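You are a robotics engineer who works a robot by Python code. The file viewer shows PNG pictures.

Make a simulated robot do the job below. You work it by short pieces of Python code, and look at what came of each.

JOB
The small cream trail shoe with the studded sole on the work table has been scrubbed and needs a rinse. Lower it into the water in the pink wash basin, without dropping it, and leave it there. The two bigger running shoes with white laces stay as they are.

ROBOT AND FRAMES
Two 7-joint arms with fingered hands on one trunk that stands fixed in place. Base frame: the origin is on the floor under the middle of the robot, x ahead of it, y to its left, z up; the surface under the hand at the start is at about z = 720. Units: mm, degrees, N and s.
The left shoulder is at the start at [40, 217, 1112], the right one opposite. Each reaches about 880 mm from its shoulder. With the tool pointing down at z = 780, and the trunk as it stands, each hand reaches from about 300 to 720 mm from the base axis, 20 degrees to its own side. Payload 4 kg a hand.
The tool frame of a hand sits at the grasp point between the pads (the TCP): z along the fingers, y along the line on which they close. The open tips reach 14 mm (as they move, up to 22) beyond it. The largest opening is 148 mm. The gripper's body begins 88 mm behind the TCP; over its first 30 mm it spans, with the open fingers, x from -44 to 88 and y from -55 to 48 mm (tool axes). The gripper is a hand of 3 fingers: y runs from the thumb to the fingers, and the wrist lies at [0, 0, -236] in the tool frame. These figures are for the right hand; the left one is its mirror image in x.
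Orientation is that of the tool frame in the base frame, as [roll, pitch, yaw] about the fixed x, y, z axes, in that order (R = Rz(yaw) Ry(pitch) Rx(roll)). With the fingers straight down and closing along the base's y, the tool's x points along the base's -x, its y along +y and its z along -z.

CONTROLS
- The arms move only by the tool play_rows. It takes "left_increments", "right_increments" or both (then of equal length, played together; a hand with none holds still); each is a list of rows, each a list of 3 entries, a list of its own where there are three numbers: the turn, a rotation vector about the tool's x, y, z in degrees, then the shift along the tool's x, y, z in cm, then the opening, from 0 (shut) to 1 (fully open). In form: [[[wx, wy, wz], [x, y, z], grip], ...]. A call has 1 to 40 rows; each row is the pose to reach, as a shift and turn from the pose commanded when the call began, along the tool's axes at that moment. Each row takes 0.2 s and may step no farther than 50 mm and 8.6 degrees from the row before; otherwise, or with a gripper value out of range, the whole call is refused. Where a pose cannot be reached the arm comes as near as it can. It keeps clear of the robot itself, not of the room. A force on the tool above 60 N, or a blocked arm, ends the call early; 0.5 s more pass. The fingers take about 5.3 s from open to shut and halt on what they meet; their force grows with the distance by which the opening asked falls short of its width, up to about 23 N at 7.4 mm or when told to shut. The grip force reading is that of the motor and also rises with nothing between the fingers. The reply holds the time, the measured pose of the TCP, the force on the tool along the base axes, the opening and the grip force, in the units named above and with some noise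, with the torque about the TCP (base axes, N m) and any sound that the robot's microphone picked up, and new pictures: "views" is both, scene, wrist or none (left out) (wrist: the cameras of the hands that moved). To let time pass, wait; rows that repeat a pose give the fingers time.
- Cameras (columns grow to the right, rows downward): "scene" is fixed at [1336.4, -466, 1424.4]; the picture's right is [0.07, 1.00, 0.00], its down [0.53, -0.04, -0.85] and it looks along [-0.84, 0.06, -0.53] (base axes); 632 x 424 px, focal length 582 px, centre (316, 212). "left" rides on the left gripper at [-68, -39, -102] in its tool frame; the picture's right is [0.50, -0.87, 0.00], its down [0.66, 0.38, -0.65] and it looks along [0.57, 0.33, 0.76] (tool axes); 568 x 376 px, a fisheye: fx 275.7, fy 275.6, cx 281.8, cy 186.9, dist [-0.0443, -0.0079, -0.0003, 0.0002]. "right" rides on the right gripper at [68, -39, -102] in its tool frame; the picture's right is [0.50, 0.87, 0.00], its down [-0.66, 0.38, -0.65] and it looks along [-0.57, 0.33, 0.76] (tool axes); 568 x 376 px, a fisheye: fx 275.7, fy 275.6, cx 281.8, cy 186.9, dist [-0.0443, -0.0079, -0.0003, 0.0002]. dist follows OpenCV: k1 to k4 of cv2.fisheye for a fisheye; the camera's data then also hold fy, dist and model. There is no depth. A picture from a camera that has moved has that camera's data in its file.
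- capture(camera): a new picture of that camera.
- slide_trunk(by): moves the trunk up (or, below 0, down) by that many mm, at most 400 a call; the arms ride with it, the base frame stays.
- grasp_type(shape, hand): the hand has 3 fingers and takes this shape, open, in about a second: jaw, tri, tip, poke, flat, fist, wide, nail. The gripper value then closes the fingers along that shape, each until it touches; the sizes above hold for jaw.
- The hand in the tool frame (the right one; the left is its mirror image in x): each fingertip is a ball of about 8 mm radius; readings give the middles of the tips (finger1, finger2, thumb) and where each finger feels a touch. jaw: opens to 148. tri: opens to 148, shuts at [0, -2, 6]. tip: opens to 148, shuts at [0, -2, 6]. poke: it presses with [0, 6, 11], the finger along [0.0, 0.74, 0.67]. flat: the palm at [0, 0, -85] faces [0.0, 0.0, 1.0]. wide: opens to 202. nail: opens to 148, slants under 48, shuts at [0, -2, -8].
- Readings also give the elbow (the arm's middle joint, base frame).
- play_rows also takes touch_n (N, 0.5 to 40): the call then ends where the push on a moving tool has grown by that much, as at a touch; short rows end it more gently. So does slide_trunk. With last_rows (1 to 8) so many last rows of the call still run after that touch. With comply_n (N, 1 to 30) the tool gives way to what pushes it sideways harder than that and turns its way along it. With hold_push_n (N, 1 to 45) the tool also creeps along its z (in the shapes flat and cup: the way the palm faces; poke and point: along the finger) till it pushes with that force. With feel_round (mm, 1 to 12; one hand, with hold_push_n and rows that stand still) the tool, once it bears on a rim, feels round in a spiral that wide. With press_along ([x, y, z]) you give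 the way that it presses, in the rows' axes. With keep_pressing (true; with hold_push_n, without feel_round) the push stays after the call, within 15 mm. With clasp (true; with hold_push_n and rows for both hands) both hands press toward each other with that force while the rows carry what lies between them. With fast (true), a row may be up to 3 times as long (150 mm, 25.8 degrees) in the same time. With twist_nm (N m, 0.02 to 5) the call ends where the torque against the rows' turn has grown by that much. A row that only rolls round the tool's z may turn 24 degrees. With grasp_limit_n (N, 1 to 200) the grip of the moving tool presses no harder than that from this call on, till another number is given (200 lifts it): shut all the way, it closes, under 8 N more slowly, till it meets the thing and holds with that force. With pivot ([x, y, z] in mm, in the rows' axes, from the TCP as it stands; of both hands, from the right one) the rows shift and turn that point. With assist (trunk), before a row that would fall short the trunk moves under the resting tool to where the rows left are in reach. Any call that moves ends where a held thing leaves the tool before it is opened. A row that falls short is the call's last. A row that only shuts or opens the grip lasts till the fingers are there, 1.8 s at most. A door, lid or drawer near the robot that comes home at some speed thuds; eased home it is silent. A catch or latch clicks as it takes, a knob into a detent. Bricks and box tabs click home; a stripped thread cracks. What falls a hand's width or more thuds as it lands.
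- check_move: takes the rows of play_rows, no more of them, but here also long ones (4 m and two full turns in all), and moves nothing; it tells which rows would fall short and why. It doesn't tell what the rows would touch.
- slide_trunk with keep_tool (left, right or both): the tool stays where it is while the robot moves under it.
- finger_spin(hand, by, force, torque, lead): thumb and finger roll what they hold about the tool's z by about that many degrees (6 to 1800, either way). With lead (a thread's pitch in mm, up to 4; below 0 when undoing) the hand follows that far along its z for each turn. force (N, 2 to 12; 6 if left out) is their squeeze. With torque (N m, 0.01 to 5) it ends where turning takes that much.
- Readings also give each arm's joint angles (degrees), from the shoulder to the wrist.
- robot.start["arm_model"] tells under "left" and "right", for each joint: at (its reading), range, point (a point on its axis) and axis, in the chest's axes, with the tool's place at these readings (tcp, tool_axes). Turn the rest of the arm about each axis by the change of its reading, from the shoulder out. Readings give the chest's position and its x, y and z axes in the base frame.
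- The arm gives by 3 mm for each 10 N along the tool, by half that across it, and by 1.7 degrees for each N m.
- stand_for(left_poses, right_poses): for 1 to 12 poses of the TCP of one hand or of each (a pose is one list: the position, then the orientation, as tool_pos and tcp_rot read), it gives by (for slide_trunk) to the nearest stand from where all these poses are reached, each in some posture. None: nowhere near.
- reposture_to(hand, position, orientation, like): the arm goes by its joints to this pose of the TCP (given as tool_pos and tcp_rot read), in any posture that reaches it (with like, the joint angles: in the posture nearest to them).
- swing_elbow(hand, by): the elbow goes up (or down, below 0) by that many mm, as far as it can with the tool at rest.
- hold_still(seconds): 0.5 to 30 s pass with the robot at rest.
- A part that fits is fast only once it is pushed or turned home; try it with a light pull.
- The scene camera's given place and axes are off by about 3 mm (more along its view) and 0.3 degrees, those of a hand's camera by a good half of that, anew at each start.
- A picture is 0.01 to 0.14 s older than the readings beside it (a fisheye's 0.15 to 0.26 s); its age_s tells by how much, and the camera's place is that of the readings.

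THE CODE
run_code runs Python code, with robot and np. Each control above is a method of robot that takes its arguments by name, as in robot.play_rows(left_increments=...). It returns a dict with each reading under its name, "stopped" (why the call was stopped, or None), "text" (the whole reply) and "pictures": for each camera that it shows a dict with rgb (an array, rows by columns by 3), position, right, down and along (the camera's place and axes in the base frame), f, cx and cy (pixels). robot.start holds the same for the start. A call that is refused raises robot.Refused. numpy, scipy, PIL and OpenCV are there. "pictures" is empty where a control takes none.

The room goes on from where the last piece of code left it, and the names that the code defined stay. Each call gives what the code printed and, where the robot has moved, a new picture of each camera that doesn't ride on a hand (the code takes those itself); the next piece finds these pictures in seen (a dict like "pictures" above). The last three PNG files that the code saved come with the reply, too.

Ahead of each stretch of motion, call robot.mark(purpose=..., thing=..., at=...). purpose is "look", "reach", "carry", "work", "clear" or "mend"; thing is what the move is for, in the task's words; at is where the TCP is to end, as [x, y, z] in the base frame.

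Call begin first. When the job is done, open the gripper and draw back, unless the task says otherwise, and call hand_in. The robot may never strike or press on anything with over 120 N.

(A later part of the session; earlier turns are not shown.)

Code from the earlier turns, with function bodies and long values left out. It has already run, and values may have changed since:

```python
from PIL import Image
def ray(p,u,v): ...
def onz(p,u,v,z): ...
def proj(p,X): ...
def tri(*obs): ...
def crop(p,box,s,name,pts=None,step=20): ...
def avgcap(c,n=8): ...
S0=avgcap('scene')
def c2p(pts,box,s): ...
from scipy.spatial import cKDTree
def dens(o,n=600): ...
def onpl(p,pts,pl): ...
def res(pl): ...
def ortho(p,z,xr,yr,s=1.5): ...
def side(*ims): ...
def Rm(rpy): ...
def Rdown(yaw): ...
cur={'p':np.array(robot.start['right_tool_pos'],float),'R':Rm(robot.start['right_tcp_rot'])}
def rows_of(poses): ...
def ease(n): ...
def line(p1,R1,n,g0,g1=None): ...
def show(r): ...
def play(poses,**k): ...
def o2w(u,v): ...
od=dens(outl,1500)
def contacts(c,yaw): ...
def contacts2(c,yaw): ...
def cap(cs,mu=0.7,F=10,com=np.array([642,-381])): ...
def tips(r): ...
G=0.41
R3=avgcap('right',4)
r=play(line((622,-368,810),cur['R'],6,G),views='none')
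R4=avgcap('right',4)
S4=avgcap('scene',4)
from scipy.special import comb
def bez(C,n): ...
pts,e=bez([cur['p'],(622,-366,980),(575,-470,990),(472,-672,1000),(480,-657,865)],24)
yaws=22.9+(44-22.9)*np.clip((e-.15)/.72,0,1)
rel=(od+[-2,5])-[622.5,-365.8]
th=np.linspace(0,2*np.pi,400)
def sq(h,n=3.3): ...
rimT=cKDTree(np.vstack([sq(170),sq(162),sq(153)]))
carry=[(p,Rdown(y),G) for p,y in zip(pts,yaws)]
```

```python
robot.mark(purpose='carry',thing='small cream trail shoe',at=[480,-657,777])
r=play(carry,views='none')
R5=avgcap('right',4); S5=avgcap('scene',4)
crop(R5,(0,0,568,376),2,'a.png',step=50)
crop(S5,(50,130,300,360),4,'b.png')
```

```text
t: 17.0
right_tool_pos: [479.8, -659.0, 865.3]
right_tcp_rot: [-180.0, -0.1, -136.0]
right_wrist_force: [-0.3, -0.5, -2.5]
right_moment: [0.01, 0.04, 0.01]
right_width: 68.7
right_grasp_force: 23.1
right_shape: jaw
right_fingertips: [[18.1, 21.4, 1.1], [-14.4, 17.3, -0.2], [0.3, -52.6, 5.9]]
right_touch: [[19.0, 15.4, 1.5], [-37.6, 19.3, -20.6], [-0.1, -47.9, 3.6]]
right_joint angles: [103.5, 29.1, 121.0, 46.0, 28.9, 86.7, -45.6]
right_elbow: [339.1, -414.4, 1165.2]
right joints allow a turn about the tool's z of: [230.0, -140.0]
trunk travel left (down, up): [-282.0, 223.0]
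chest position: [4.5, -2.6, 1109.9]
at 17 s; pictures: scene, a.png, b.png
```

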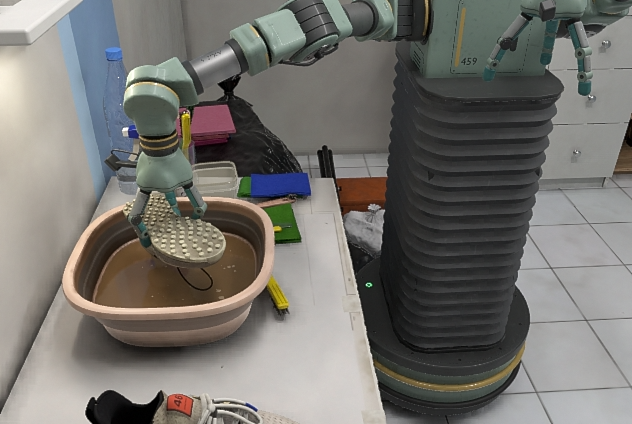

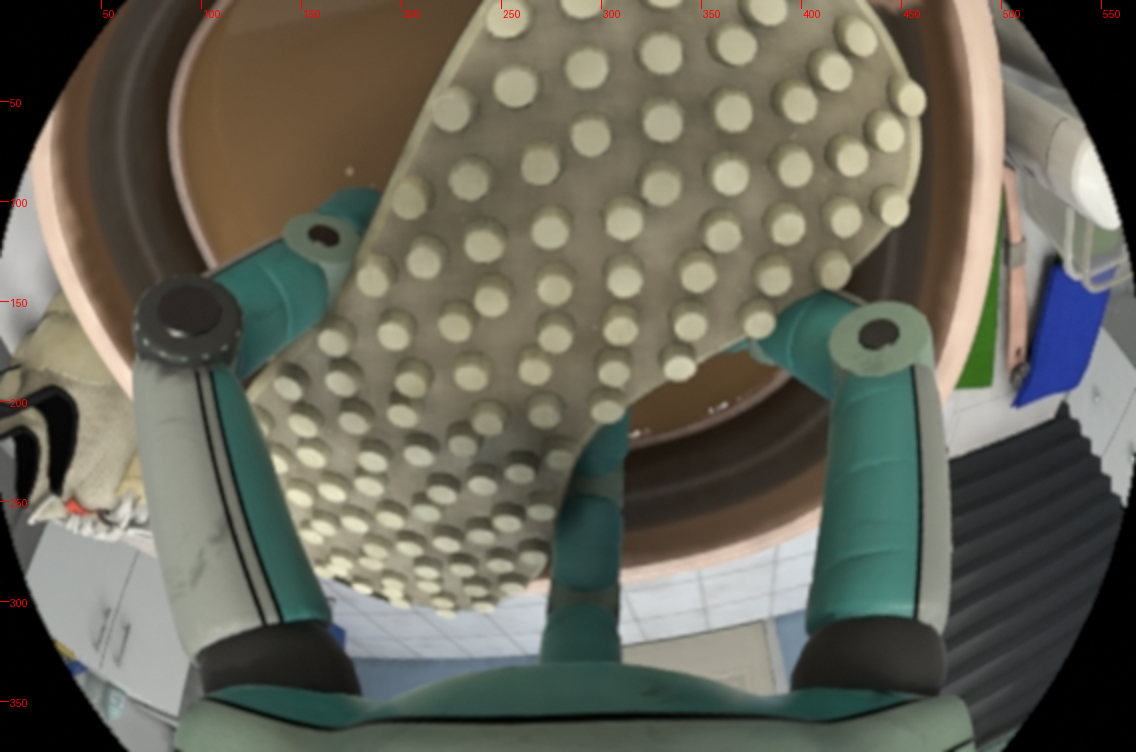

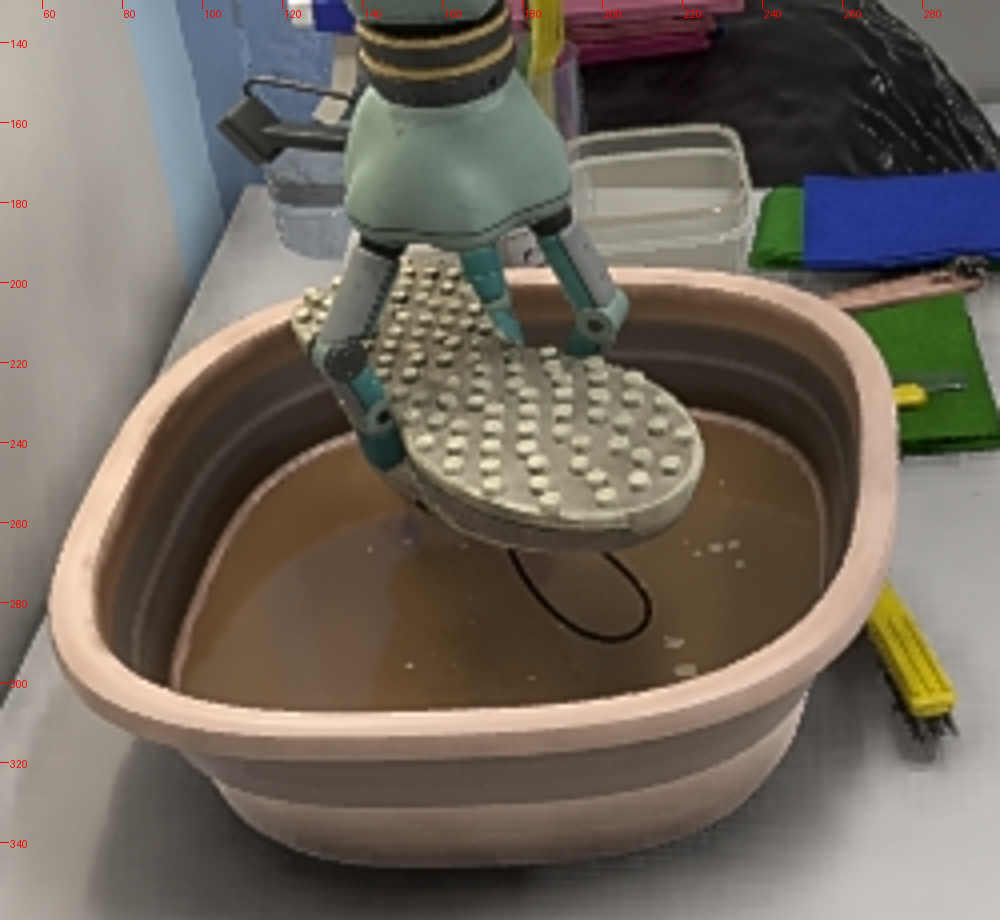

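```python
cur['p']=np.array(r['right_tool_pos'],float)
zs=[863]+list(np.arange(859,793,-5.))+[790.5,787.5]+list(np.arange(785,770,-1.6))
p0=cur['p'].copy()
poses=[((p0[0]+(480-p0[0])*min(1,(865-z)/60),p0[1]+(-657-p0[1])*min(1,(865-z)/60),z),cur['R'],G) for z in zs]
r=play(poses,touch_n=3.0,views='none')
R6=avgcap('right',4); S6=avgcap('scene',4)
crop(R6,(0,0,568,376),2,'a.png',step=50)
crop(S6,(50,130,300,360),4,'b.png')
```

```text
t: 22.9
right_tool_pos: [479.4, -656.2, 774.4]
right_tcp_rot: [-179.9, -0.1, -136.0]
right_wrist_force: [-0.3, 0.1, 0.5]
right_moment: [-0.09, 0.01, 0.0]
right_width: 66.7
right_grasp_force: 19.5
right_shape: jaw
right_fingertips: [[16.1, 20.4, 0.3], [-13.7, 17.2, 0.1], [-0.2, -51.6, 6.6]]
right_touch: [[16.9, 16.2, 0.6], [-37.5, 21.1, -22.4], [-1.2, -47.2, 5.3]]
right_joint angles: [92.0, 30.8, 125.8, 41.2, 36.9, 80.2, -42.2]
right_elbow: [346.0, -425.5, 1104.8]
right joints allow a turn about the tool's z of: [220.0, -140.0]
trunk travel left (down, up): [-282.0, 224.0]
chest position: [4.3, -2.4, 1109.9]
stopped in row 27 (right hand): the force on the tool changed by as much as was asked; the commanded pose now lies on the row's line, as far along as the tool got
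at 23 s; pictures: scene, a.png, b.png
```

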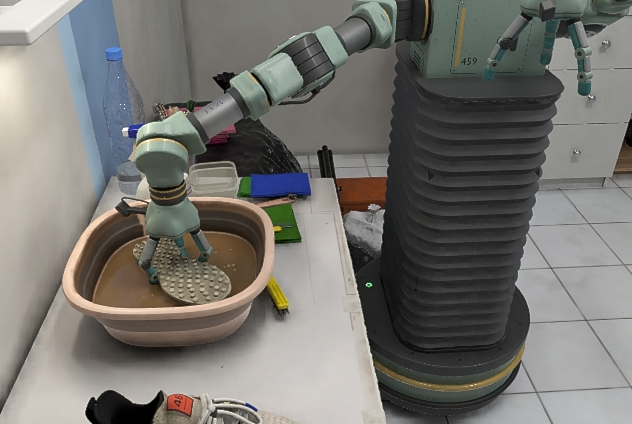

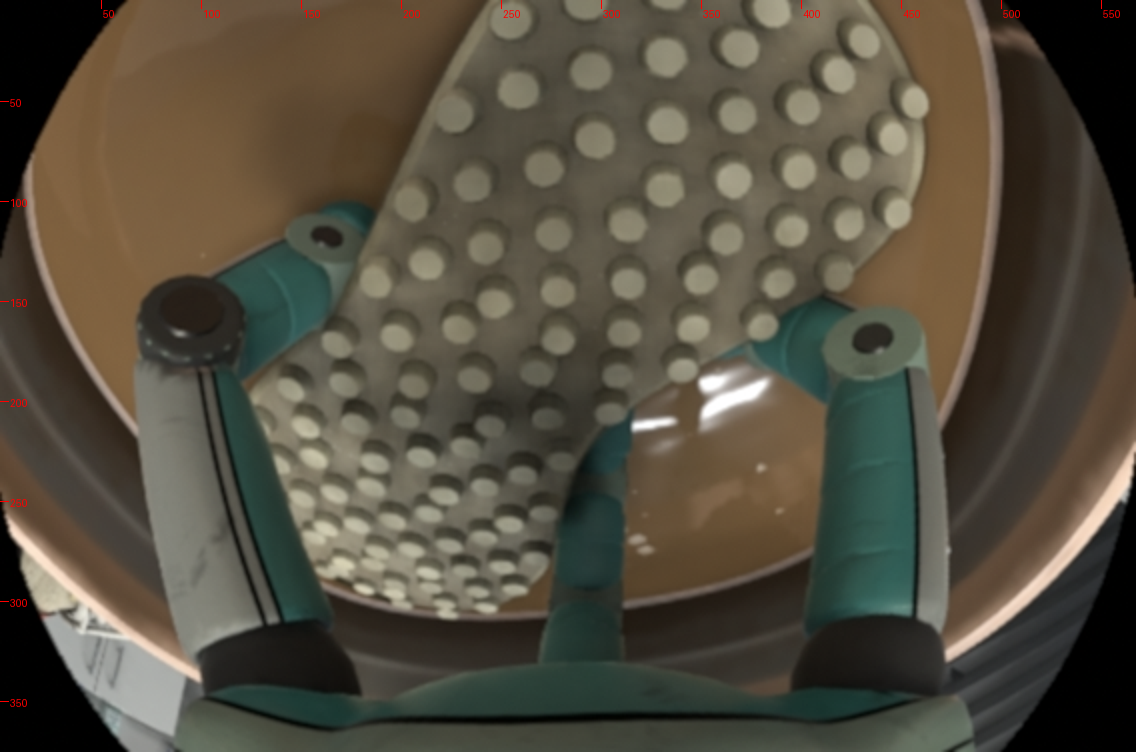

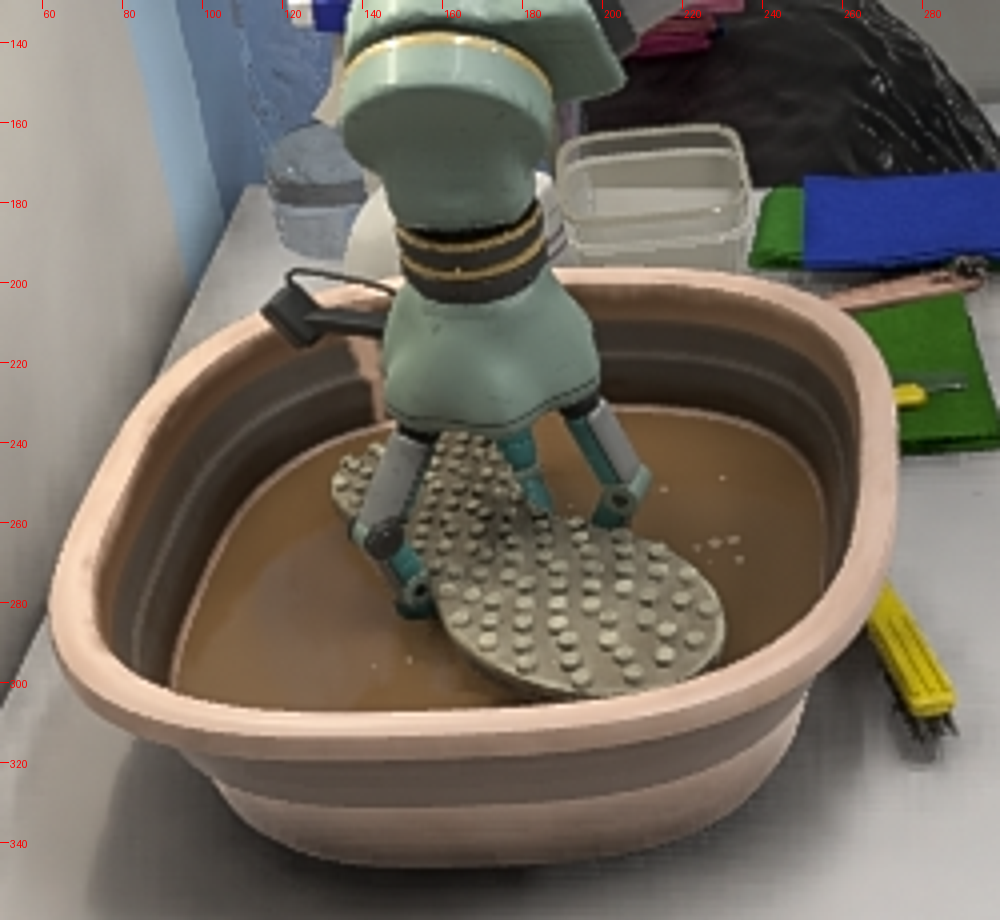

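```python
nv=np.array([-np.sin(np.radians(44)),np.cos(np.radians(44)),0])
p0=cur['p'].copy()
robot.mark(purpose='clear',thing='small cream trail shoe',at=[450,-520,1010])
gs=np.linspace(G,1,17)[1:]
poses=[(p0+nv*9*np.clip((g*148-96)/(148-96),0,1),cur['R'],g) for g in gs]
r=play(poses,views='none')
R7=avgcap('right',4); S7=avgcap('scene',4)
crop(R7,(0,0,568,376),2,'a.png',step=50)
crop(S7,(50,130,300,360),4,'b.png')
```

```text
t: 27.9
right_tool_pos: [471.7, -648.2, 773.8]
right_tcp_rot: [-179.9, 0.0, -136.0]
right_wrist_force: [0.0, -0.2, 0.0]
right_moment: [0.0, -0.01, 0.0]
right_width: 146.8
right_grasp_force: 0.0
right_shape: jaw
right_fingertips: [[71.3, 40.7, 5.7], [-71.8, 40.7, 6.1], [0.7, -82.1, 6.6]]
right_joint angles: [93.9, 28.9, 126.0, 47.2, 38.2, 77.3, -44.3]
right_elbow: [349.1, -415.1, 1113.1]
right joints allow a turn about the tool's z of: [230.0, -140.0]
trunk travel left (down, up): [-282.0, 224.0]
chest position: [4.3, -2.3, 1109.9]
at 30 s; pictures: scene, a.png, b.png
```

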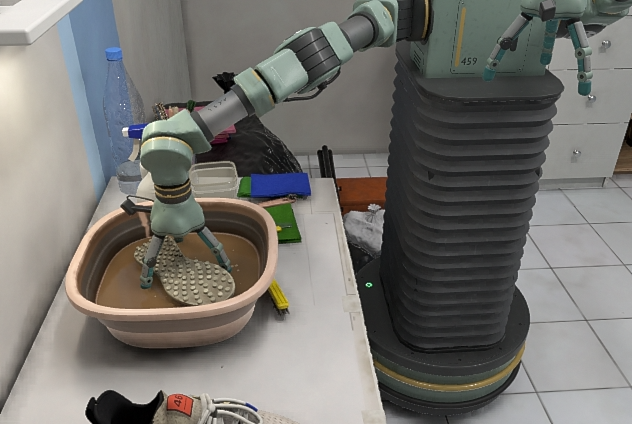

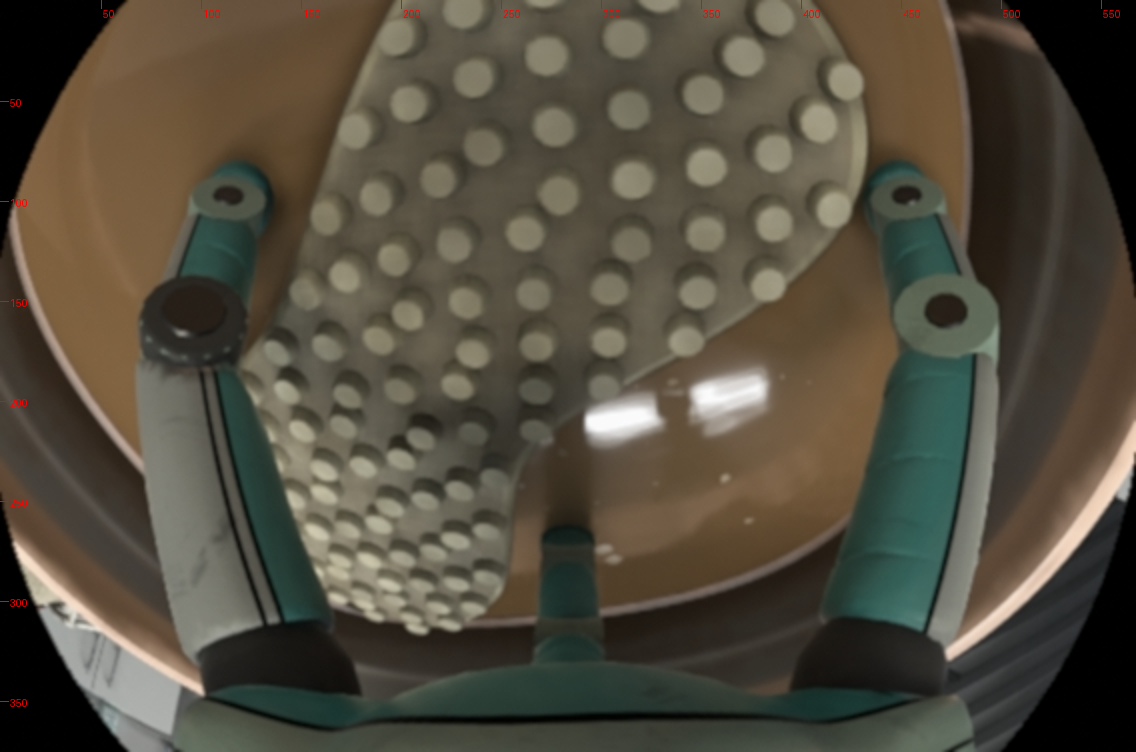

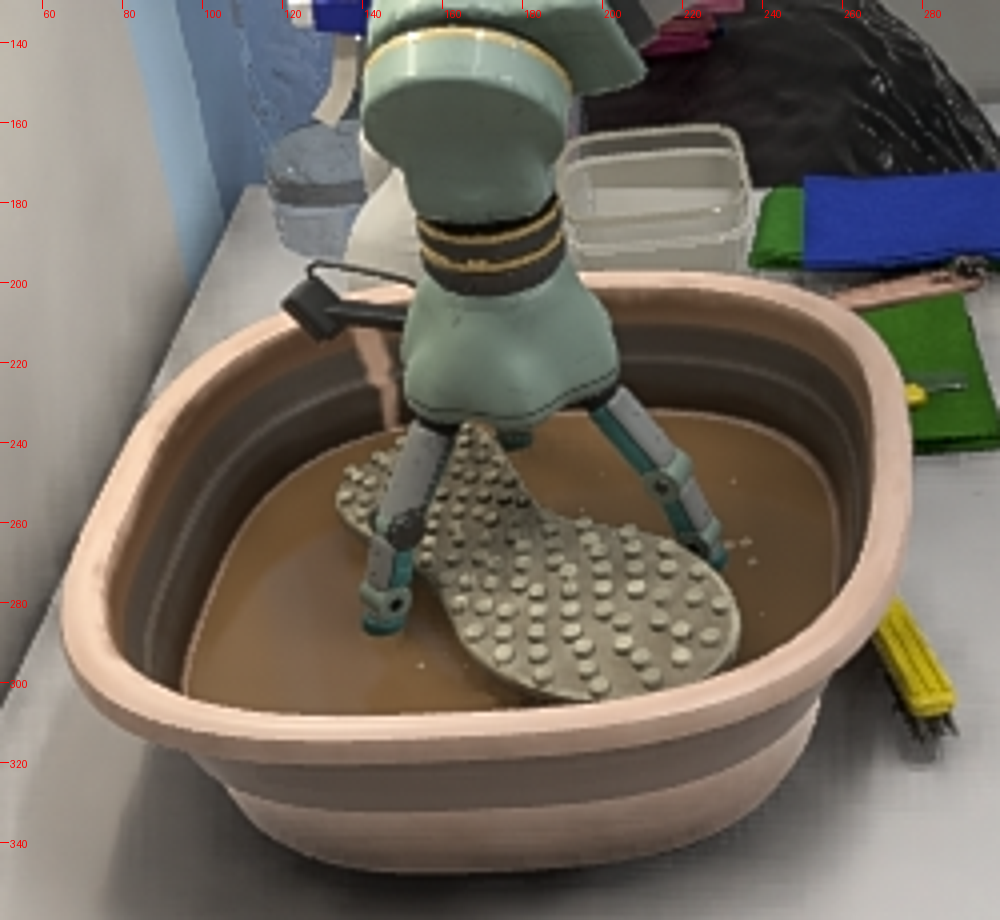

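```python
cur['p']=np.array(r['right_tool_pos'],float);p0=cur['p'].copy()
robot.mark(purpose='clear',thing='small cream trail shoe',at=[430,-540,1020])
pts,e=bez([p0,p0+[0,0,110],p0+[0,0,190],(430,-540,1020)],14)
r=play([(p,cur['R'],1.0) for p in pts],views='none')
R8=avgcap('right',4); S8=avgcap('scene',6)
crop(R8,(0,0,568,376),2,'a.png',step=50)
crop(S8,(50,130,300,360),4,'b.png')
d=np.abs(S8['rgb'].astype(int)-S0['rgb'].astype(int)).clip(0,85)*3
Image.fromarray(d.astype(np.uint8)).resize((1264,848)).save('c.png')
```

```text
t: 33.8
right_tool_pos: [429.0, -541.4, 1019.1]
right_tcp_rot: [-179.9, 0.0, -136.0]
right_wrist_force: [-0.2, -0.9, 1.6]
right_moment: [-0.01, 0.01, 0.0]
right_width: 146.8
right_grasp_force: 0.0
right_shape: jaw
right_fingertips: [[71.3, 40.7, 5.7], [-71.8, 40.7, 6.1], [0.7, -82.1, 6.6]]
right_joint angles: [127.1, 5.8, 112.3, 83.7, 23.5, 86.5, -54.7]
right_elbow: [334.1, -279.9, 1320.2]
right joints allow a turn about the tool's z of: [290.0, -160.0]
trunk travel left (down, up): [-282.0, 224.0]
chest position: [3.7, -1.4, 1110.6]
at 37 s; pictures: scene, a.png, b.png, c.png
```

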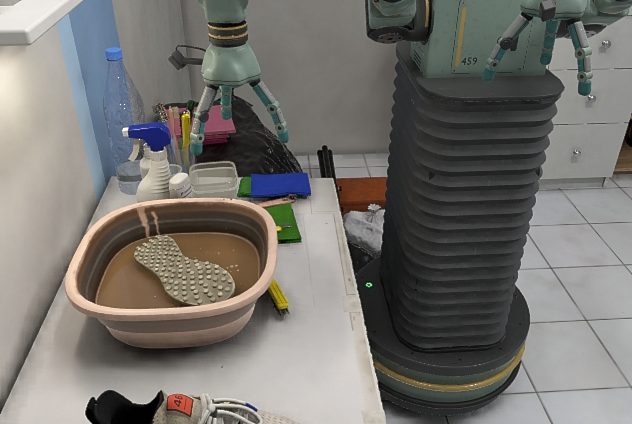

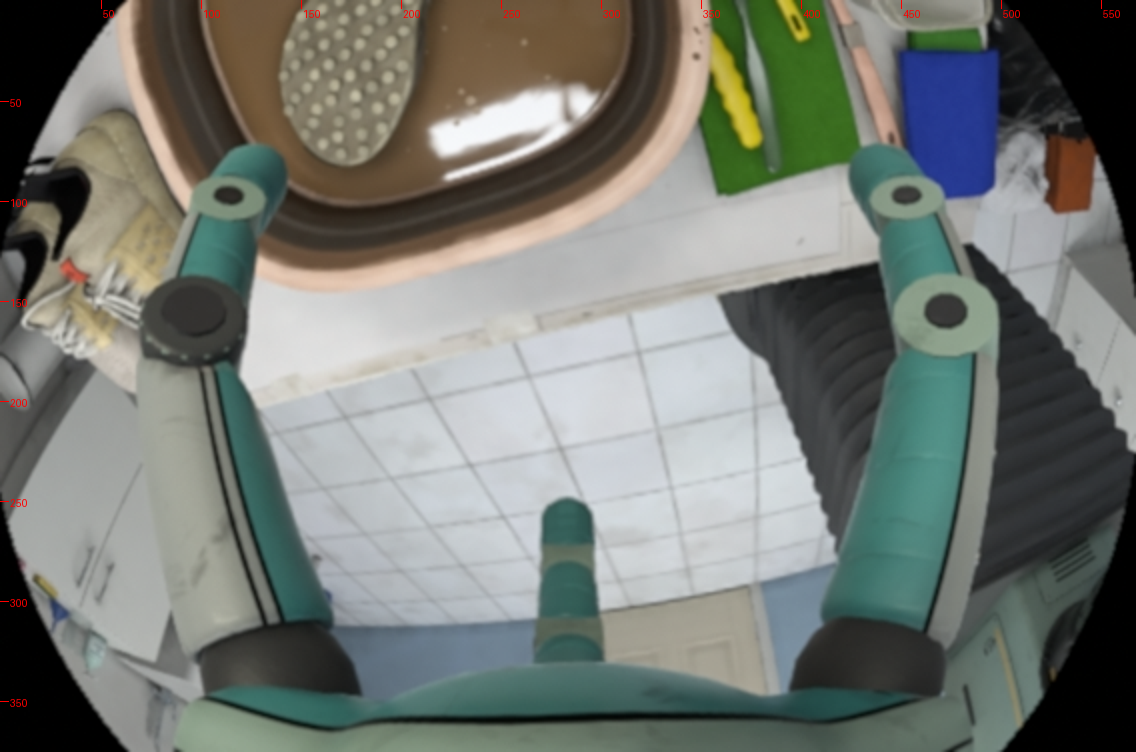

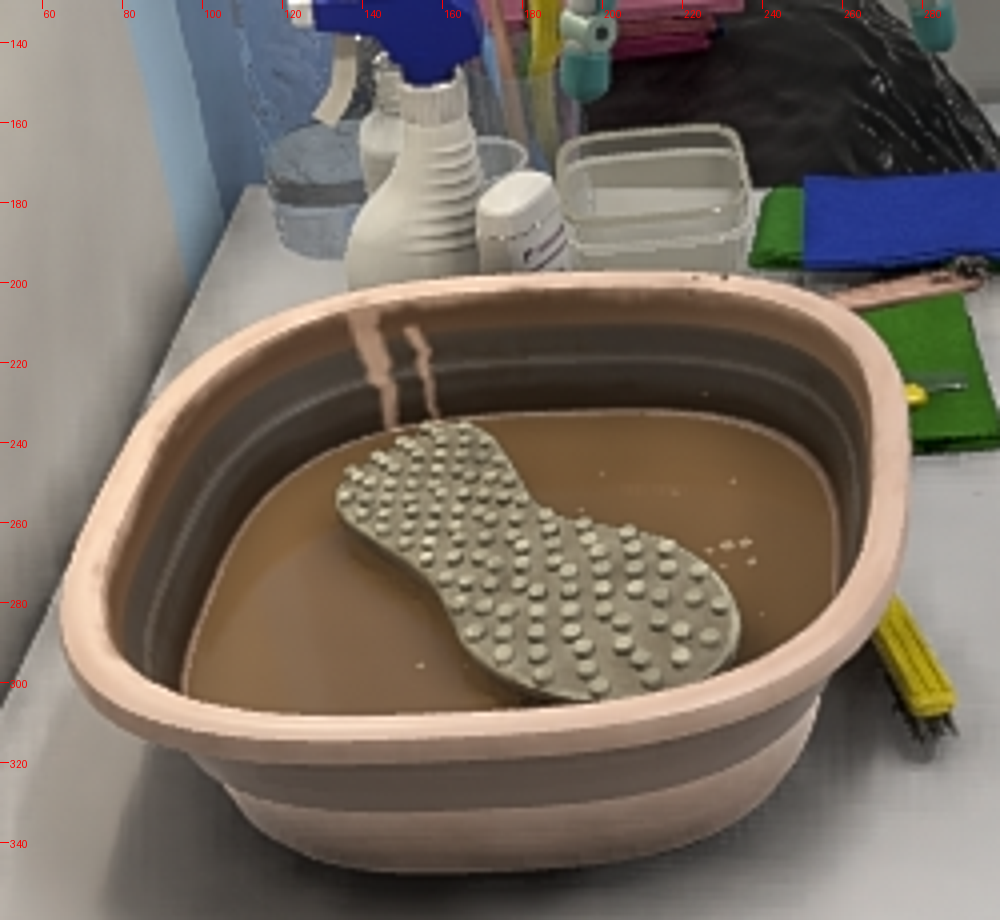

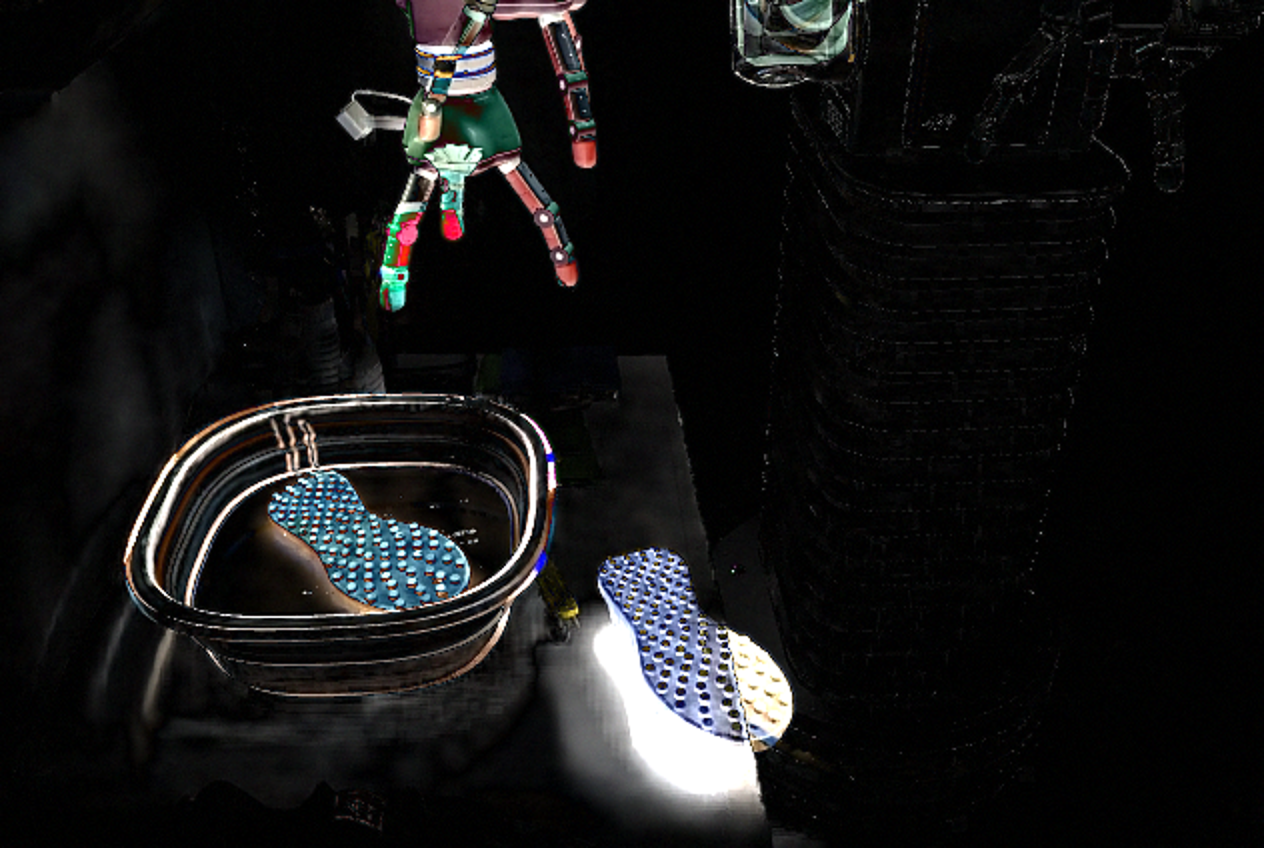

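Request:
hand_in()

```text
Handed in.
```

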